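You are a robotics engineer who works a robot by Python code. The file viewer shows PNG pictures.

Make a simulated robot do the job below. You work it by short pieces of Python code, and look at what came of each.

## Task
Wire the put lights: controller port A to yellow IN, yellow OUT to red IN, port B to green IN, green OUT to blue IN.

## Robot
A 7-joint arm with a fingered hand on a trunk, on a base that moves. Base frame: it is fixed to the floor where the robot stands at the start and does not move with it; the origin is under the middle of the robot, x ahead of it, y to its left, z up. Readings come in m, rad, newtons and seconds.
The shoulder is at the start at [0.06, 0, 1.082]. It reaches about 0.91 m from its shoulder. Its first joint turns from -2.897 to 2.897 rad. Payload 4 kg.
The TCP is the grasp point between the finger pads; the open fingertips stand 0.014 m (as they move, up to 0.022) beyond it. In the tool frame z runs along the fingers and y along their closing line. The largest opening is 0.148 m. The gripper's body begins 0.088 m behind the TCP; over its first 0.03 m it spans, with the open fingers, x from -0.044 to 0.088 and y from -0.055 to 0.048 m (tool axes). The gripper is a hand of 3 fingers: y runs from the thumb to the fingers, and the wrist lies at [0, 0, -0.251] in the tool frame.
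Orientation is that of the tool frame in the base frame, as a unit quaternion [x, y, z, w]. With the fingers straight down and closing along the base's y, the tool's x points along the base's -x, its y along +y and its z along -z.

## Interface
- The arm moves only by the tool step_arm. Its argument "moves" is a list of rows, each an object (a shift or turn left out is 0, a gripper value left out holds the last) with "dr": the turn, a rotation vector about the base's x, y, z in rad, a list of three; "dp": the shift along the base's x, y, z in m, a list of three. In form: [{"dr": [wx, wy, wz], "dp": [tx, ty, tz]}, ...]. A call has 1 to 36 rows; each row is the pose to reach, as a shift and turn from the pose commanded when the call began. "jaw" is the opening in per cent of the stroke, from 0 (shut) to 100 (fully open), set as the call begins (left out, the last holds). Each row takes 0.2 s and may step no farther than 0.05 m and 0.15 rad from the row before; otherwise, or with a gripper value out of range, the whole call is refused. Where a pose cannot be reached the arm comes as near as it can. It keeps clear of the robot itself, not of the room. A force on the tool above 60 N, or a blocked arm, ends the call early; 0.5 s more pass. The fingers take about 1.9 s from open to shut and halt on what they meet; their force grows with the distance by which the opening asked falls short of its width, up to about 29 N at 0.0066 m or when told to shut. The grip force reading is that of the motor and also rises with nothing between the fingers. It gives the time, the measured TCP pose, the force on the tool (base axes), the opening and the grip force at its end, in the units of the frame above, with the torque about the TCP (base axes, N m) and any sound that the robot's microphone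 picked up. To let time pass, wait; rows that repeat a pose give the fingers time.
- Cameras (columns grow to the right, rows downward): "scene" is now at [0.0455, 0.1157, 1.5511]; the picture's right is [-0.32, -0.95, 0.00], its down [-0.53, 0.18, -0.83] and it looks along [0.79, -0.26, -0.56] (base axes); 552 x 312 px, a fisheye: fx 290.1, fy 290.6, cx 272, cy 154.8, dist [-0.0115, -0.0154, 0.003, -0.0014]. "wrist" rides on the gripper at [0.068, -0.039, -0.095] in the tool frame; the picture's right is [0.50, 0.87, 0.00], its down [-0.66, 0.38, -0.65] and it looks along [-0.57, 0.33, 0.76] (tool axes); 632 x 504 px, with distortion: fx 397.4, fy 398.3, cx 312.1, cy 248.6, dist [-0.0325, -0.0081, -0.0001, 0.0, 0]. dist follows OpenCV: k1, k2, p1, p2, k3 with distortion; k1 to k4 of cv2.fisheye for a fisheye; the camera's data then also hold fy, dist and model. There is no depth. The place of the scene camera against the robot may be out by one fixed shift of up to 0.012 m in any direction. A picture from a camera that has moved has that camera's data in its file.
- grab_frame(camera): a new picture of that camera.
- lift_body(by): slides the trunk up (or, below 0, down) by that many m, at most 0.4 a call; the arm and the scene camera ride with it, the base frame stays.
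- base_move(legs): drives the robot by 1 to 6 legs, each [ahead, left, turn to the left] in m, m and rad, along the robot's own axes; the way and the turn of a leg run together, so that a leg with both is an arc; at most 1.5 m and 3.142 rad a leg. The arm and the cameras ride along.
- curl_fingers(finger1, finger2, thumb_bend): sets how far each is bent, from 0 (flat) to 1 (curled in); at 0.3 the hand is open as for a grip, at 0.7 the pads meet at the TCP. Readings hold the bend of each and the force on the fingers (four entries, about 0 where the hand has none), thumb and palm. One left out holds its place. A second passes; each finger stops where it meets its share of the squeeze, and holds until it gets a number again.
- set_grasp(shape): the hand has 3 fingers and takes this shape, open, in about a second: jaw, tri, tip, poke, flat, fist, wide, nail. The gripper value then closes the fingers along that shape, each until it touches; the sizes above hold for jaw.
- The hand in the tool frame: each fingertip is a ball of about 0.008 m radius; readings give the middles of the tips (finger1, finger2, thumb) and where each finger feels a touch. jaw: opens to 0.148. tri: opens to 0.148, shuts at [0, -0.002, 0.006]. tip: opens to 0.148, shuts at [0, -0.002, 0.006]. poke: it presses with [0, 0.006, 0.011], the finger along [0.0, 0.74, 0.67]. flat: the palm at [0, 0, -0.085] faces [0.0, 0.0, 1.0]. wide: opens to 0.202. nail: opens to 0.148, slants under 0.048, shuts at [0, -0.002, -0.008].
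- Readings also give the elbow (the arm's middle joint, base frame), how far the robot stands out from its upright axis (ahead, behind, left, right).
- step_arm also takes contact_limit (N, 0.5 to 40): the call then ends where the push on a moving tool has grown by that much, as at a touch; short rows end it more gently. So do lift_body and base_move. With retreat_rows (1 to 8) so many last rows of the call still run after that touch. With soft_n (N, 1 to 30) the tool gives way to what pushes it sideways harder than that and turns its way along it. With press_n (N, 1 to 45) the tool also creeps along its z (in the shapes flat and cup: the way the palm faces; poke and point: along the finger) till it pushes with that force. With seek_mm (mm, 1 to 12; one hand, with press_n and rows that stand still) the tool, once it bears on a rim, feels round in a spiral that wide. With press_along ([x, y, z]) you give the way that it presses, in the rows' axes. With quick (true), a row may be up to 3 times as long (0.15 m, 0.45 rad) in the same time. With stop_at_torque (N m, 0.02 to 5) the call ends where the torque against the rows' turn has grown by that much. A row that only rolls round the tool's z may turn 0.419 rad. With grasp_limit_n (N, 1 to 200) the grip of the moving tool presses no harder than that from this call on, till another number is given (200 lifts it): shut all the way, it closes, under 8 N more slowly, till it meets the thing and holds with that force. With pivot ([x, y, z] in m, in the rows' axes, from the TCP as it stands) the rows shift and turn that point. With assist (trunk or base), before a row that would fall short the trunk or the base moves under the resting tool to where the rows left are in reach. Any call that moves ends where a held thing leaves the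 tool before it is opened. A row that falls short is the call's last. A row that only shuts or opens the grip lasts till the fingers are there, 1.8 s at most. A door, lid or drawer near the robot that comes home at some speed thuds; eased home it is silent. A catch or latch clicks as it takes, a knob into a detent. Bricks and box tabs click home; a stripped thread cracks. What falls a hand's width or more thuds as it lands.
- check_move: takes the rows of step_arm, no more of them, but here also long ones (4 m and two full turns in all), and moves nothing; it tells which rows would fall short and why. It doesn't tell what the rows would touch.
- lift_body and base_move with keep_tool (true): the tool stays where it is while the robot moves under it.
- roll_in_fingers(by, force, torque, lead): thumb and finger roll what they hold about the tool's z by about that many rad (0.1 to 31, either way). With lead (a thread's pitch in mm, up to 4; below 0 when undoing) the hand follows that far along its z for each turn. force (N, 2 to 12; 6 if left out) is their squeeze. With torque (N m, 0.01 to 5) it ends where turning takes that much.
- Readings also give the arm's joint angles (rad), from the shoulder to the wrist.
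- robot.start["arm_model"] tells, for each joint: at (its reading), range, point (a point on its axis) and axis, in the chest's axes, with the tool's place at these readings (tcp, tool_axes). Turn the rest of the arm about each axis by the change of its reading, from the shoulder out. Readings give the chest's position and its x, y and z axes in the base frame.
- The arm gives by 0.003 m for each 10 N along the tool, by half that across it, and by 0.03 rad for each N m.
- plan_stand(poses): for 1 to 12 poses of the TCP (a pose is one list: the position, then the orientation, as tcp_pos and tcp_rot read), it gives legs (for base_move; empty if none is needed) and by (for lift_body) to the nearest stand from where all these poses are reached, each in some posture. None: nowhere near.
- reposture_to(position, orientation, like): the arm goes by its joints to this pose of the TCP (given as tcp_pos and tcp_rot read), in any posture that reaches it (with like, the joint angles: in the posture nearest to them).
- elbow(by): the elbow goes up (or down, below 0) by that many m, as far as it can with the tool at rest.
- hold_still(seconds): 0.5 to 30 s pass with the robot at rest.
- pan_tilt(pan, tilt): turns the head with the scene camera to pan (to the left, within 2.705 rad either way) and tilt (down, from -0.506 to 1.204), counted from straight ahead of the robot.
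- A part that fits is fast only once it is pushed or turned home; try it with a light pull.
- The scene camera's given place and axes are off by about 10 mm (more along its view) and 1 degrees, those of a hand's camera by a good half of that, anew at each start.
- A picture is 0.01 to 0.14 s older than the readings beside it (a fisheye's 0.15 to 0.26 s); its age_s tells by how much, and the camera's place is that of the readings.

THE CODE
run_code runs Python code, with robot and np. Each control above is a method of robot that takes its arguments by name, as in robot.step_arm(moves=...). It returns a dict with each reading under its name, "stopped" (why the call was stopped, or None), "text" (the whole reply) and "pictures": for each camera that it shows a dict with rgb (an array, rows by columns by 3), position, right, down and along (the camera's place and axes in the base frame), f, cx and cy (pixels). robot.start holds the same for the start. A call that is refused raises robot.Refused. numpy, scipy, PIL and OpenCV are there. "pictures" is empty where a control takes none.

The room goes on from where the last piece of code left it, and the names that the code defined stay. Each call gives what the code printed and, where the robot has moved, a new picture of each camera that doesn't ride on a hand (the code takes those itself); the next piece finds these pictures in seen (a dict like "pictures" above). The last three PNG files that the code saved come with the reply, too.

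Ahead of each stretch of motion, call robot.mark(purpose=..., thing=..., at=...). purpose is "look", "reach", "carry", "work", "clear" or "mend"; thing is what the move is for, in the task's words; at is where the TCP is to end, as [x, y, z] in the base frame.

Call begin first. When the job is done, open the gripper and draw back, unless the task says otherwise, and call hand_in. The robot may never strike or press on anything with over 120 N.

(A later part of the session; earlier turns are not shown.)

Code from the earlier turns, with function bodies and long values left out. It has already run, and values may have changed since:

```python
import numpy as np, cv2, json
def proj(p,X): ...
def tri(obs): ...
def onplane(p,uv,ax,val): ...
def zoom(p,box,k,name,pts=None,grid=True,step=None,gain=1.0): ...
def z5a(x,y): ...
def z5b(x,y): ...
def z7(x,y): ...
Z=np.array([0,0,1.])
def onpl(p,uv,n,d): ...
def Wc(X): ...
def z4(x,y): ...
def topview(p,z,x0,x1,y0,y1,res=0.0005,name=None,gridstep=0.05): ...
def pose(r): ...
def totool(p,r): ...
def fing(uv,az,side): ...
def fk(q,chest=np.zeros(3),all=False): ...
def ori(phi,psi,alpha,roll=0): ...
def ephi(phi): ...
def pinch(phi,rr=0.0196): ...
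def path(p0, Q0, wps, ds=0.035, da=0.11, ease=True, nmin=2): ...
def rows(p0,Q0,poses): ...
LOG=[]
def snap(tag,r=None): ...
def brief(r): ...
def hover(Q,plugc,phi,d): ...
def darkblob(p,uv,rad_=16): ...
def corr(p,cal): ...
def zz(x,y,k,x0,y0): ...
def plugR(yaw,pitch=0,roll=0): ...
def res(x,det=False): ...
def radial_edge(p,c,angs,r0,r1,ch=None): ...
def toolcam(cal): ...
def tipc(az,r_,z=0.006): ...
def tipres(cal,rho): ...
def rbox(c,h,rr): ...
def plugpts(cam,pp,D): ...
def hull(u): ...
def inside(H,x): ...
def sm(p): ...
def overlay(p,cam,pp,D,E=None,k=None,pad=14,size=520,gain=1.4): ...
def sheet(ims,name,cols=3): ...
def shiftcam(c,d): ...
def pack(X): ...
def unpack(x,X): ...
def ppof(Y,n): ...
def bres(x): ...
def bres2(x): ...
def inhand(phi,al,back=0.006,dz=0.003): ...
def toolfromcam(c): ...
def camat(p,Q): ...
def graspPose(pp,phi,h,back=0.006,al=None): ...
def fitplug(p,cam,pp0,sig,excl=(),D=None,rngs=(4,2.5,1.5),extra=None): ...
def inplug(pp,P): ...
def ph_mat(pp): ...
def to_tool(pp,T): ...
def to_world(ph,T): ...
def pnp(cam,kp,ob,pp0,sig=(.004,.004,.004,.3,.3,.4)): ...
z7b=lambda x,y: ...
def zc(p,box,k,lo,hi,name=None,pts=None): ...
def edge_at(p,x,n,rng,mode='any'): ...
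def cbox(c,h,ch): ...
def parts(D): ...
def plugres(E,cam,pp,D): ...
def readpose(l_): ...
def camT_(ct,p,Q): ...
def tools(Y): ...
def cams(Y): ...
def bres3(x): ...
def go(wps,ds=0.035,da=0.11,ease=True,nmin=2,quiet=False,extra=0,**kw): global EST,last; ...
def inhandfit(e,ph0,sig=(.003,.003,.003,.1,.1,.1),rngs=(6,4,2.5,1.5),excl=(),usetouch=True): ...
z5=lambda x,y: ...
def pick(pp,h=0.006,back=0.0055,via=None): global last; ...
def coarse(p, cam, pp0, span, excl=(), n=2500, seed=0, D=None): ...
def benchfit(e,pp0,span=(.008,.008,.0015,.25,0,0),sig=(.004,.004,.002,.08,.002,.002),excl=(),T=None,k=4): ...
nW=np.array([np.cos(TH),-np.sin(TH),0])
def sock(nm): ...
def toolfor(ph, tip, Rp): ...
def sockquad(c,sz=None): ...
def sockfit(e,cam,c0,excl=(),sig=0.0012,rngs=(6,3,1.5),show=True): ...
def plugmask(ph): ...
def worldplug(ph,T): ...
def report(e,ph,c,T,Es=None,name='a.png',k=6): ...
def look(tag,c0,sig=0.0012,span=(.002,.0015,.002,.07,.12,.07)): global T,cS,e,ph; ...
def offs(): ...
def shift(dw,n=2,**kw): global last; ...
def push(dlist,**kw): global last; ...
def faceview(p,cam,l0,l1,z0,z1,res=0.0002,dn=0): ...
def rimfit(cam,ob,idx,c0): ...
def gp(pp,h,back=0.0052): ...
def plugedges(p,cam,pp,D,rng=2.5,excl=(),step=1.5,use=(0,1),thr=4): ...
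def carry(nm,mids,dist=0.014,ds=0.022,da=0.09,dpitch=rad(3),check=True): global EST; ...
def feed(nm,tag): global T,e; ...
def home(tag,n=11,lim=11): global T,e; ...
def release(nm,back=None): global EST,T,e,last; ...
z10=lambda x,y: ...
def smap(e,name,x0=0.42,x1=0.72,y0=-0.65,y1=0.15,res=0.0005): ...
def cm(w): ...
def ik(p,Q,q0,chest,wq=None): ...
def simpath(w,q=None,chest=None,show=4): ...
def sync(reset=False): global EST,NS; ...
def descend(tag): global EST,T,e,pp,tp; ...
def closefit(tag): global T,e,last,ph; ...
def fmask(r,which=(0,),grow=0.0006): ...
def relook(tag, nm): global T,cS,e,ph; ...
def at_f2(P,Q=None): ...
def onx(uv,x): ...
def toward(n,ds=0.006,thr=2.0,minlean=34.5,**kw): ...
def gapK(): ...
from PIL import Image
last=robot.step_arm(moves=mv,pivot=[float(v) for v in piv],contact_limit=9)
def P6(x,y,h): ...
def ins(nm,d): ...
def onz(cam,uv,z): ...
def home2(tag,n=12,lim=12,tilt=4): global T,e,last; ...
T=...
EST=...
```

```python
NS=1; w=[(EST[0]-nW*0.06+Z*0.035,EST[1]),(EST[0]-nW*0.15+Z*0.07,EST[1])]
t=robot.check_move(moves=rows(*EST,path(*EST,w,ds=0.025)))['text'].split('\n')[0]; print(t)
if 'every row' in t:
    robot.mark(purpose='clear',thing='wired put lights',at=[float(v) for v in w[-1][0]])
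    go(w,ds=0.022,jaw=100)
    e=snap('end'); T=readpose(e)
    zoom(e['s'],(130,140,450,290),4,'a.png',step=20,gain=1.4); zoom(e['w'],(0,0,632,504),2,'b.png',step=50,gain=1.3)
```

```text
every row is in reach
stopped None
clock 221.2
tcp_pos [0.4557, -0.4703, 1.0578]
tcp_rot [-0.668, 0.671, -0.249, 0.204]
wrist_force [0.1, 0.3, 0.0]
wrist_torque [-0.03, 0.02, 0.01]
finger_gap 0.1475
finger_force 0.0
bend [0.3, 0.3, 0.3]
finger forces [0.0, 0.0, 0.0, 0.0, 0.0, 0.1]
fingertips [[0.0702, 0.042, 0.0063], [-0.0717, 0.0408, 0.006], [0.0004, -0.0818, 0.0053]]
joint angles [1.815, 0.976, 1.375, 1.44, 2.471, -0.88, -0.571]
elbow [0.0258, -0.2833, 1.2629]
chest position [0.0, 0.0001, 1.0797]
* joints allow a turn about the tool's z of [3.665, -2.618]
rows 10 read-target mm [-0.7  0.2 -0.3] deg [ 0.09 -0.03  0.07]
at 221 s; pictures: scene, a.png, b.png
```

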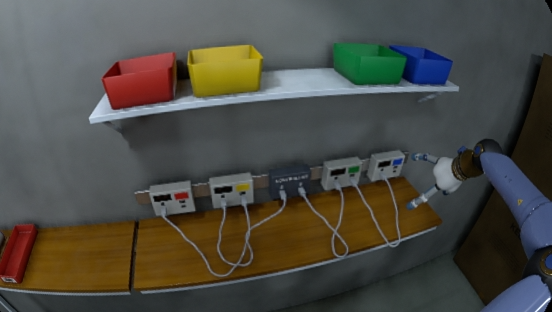

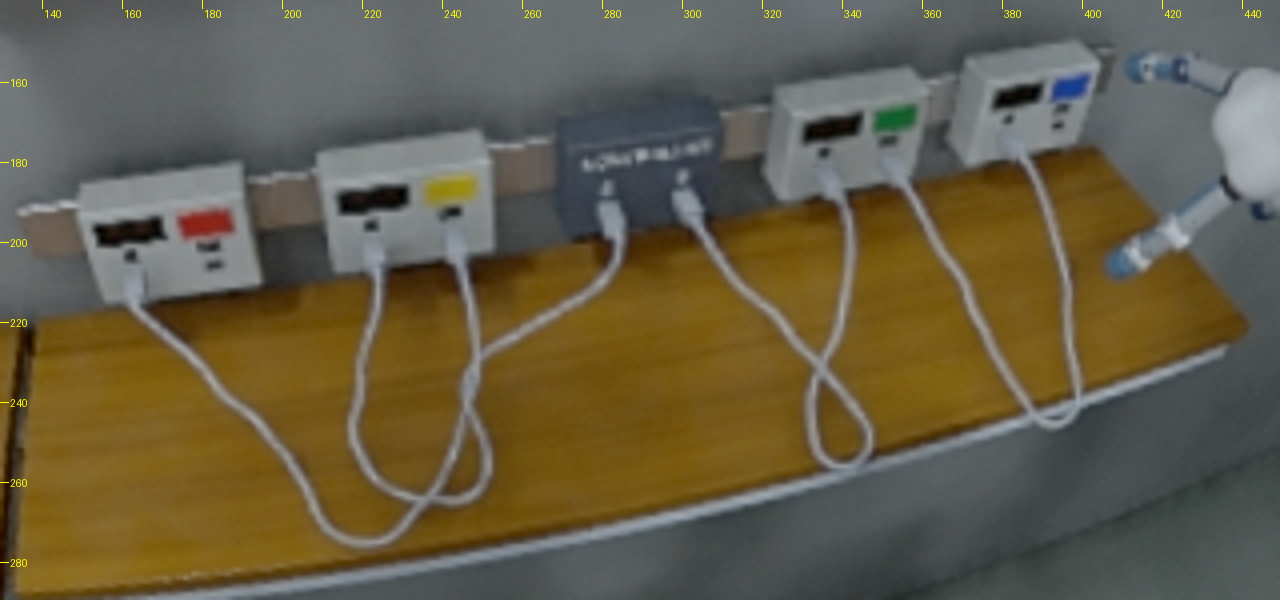

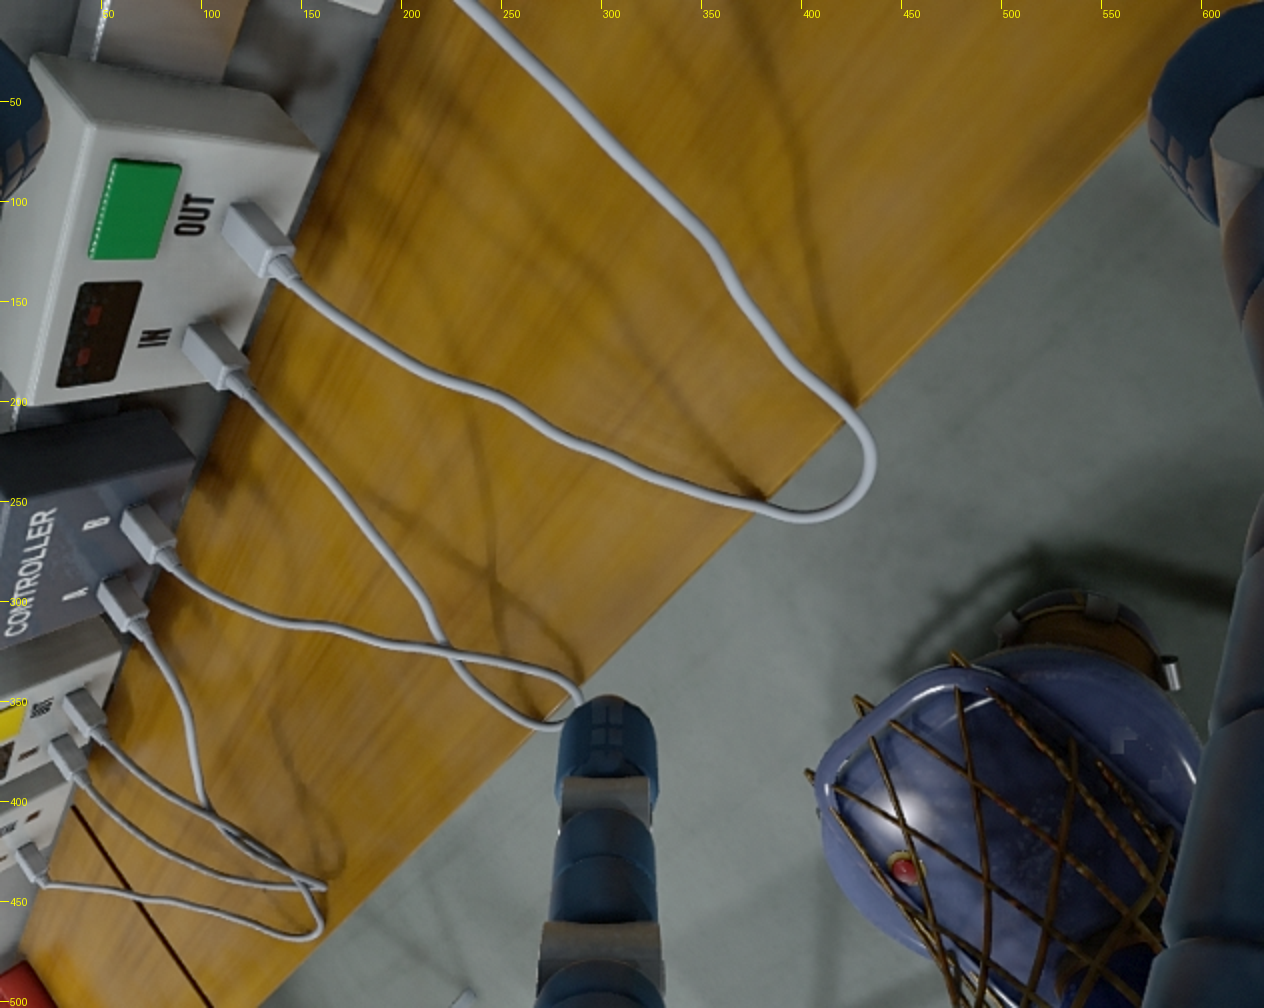

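```python
a=e['w']['rgb']
crop=lambda a,x0,y0,x1,y1,k: cv2.resize(np.clip(a[y0:y1,x0:x1].astype(float)*1.4,0,255).astype(np.uint8),None,fx=k,fy=k,interpolation=cv2.INTER_CUBIC)
Image.fromarray(np.hstack([crop(a,60,80,170,270,5),crop(a,0,270,110,460,5)])).save('a.png')
s0=LOG[0]['s']['rgb']; s1=e['s']['rgb']
Image.fromarray(np.vstack([crop(s0,0,0,552,312,2),crop(s1,0,0,552,312,2)])).save('b.png')
g=lambda t:[x for x in LOG if x['tag']==t][-1]['w']['rgb']
Image.fromarray(np.hstack([crop(g('offrIN'),60,0,400,300,2),crop(g('offyIN'),60,0,400,300,2)])).save('c.png')
```

```text
at 221 s; pictures: a.png, b.png, c.png
```

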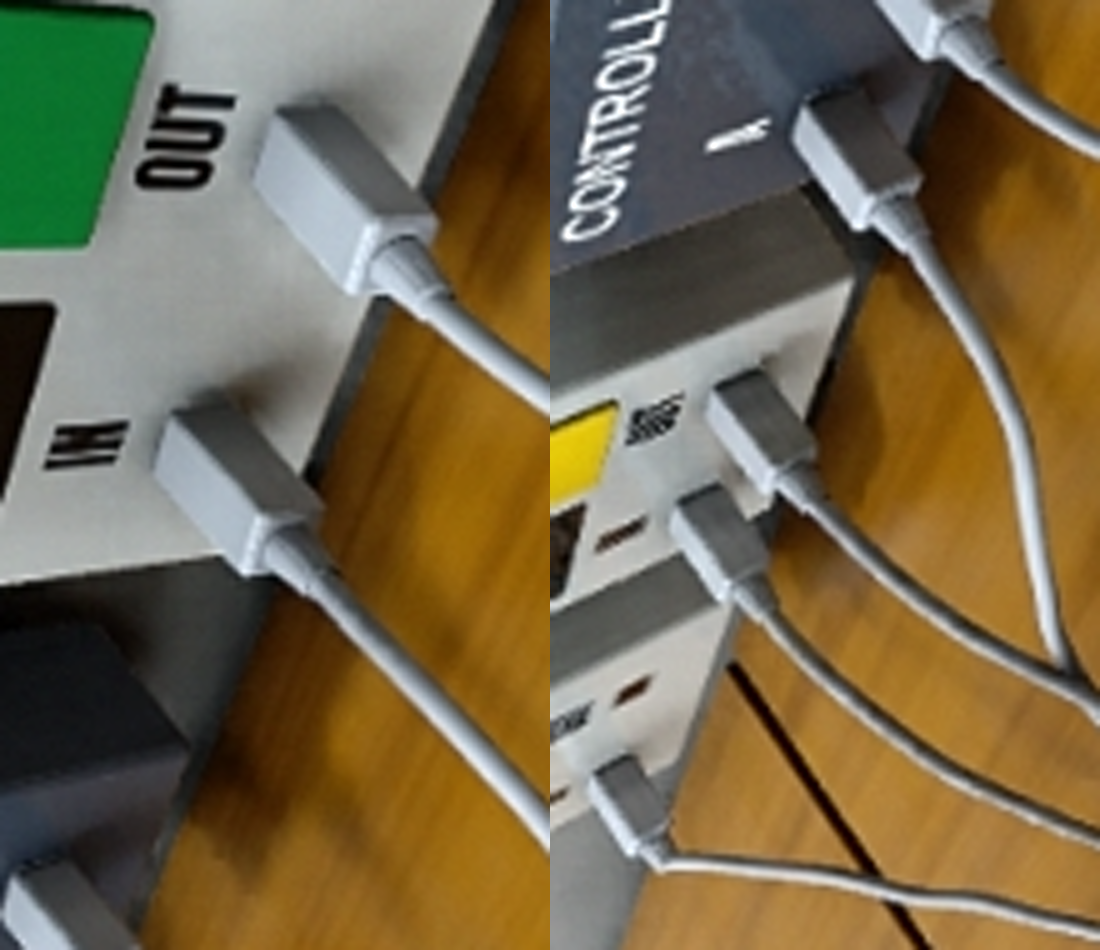

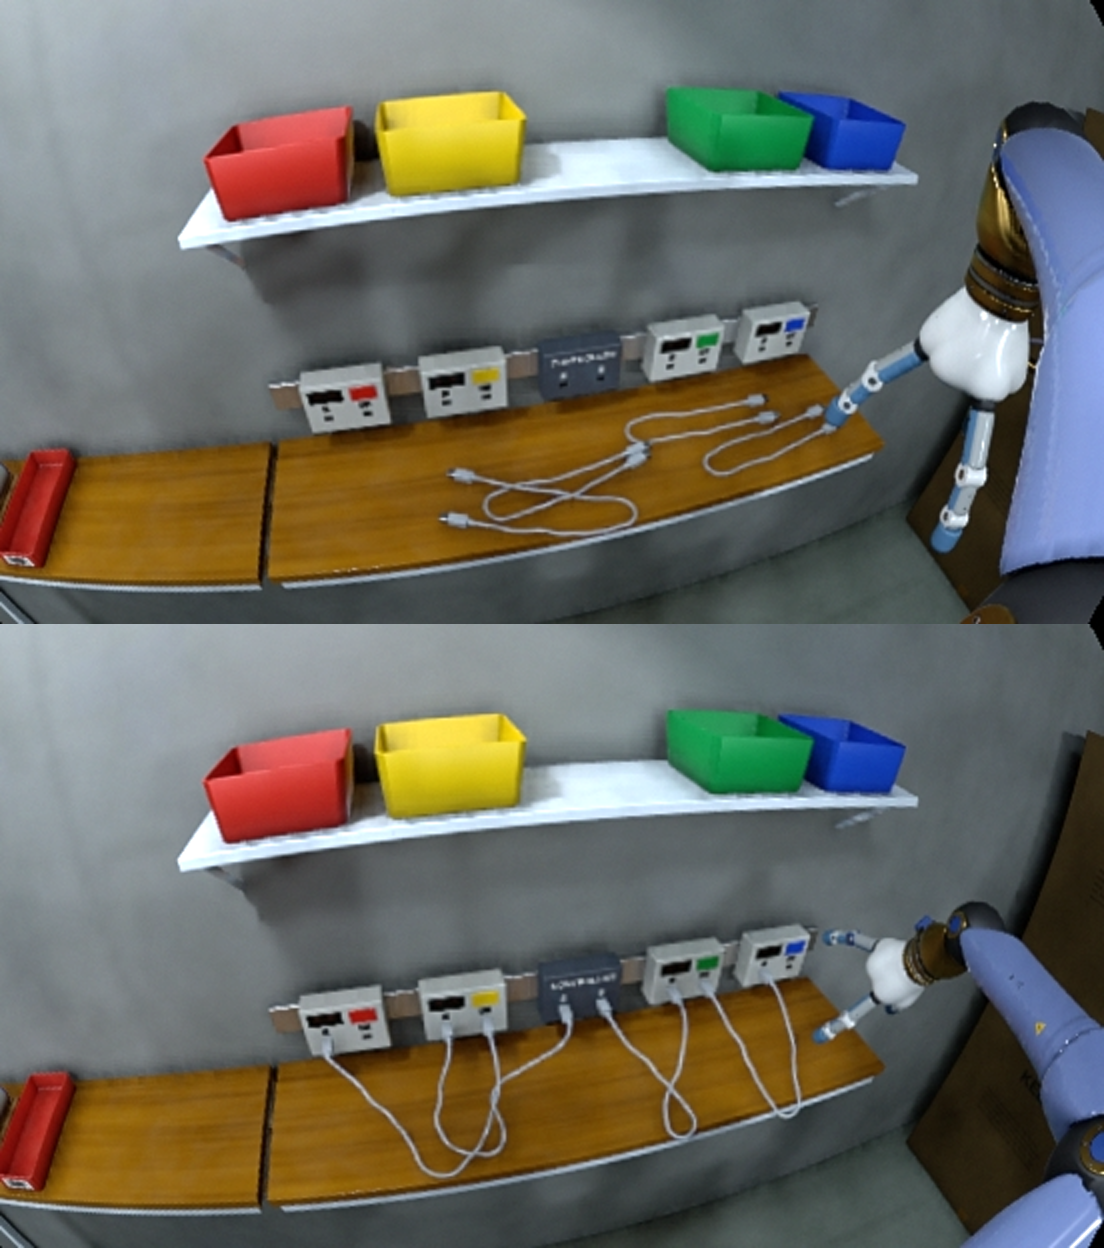

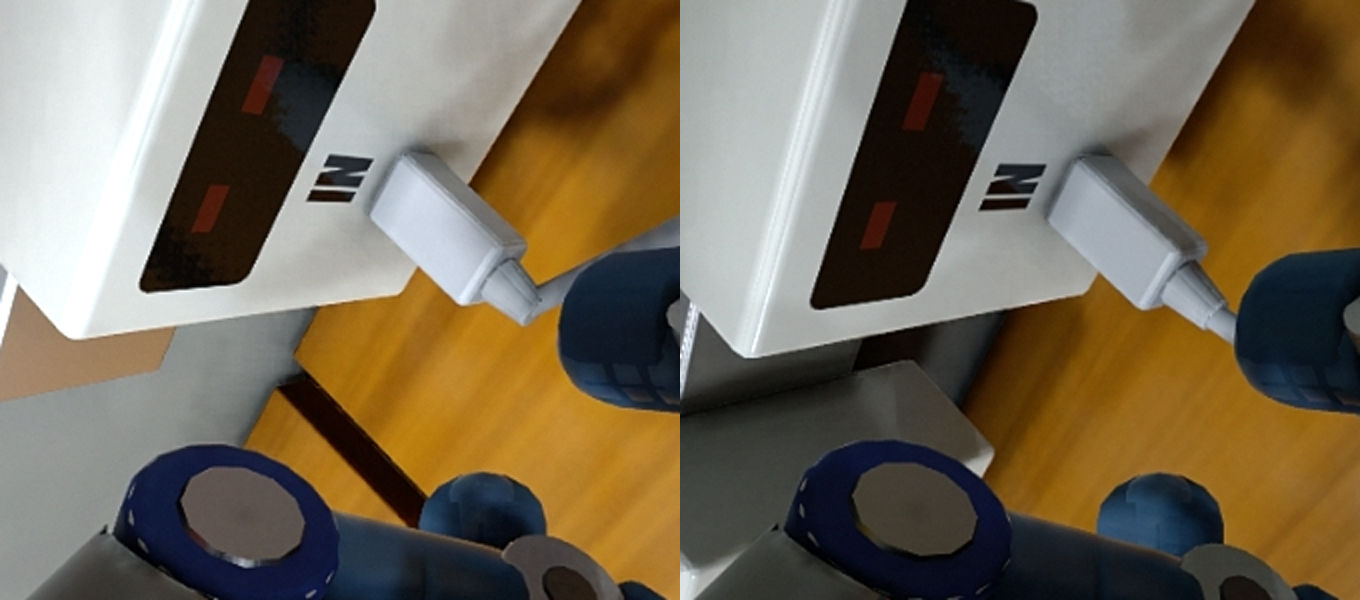

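Request:
hand_in()

```text
Handed in.
```

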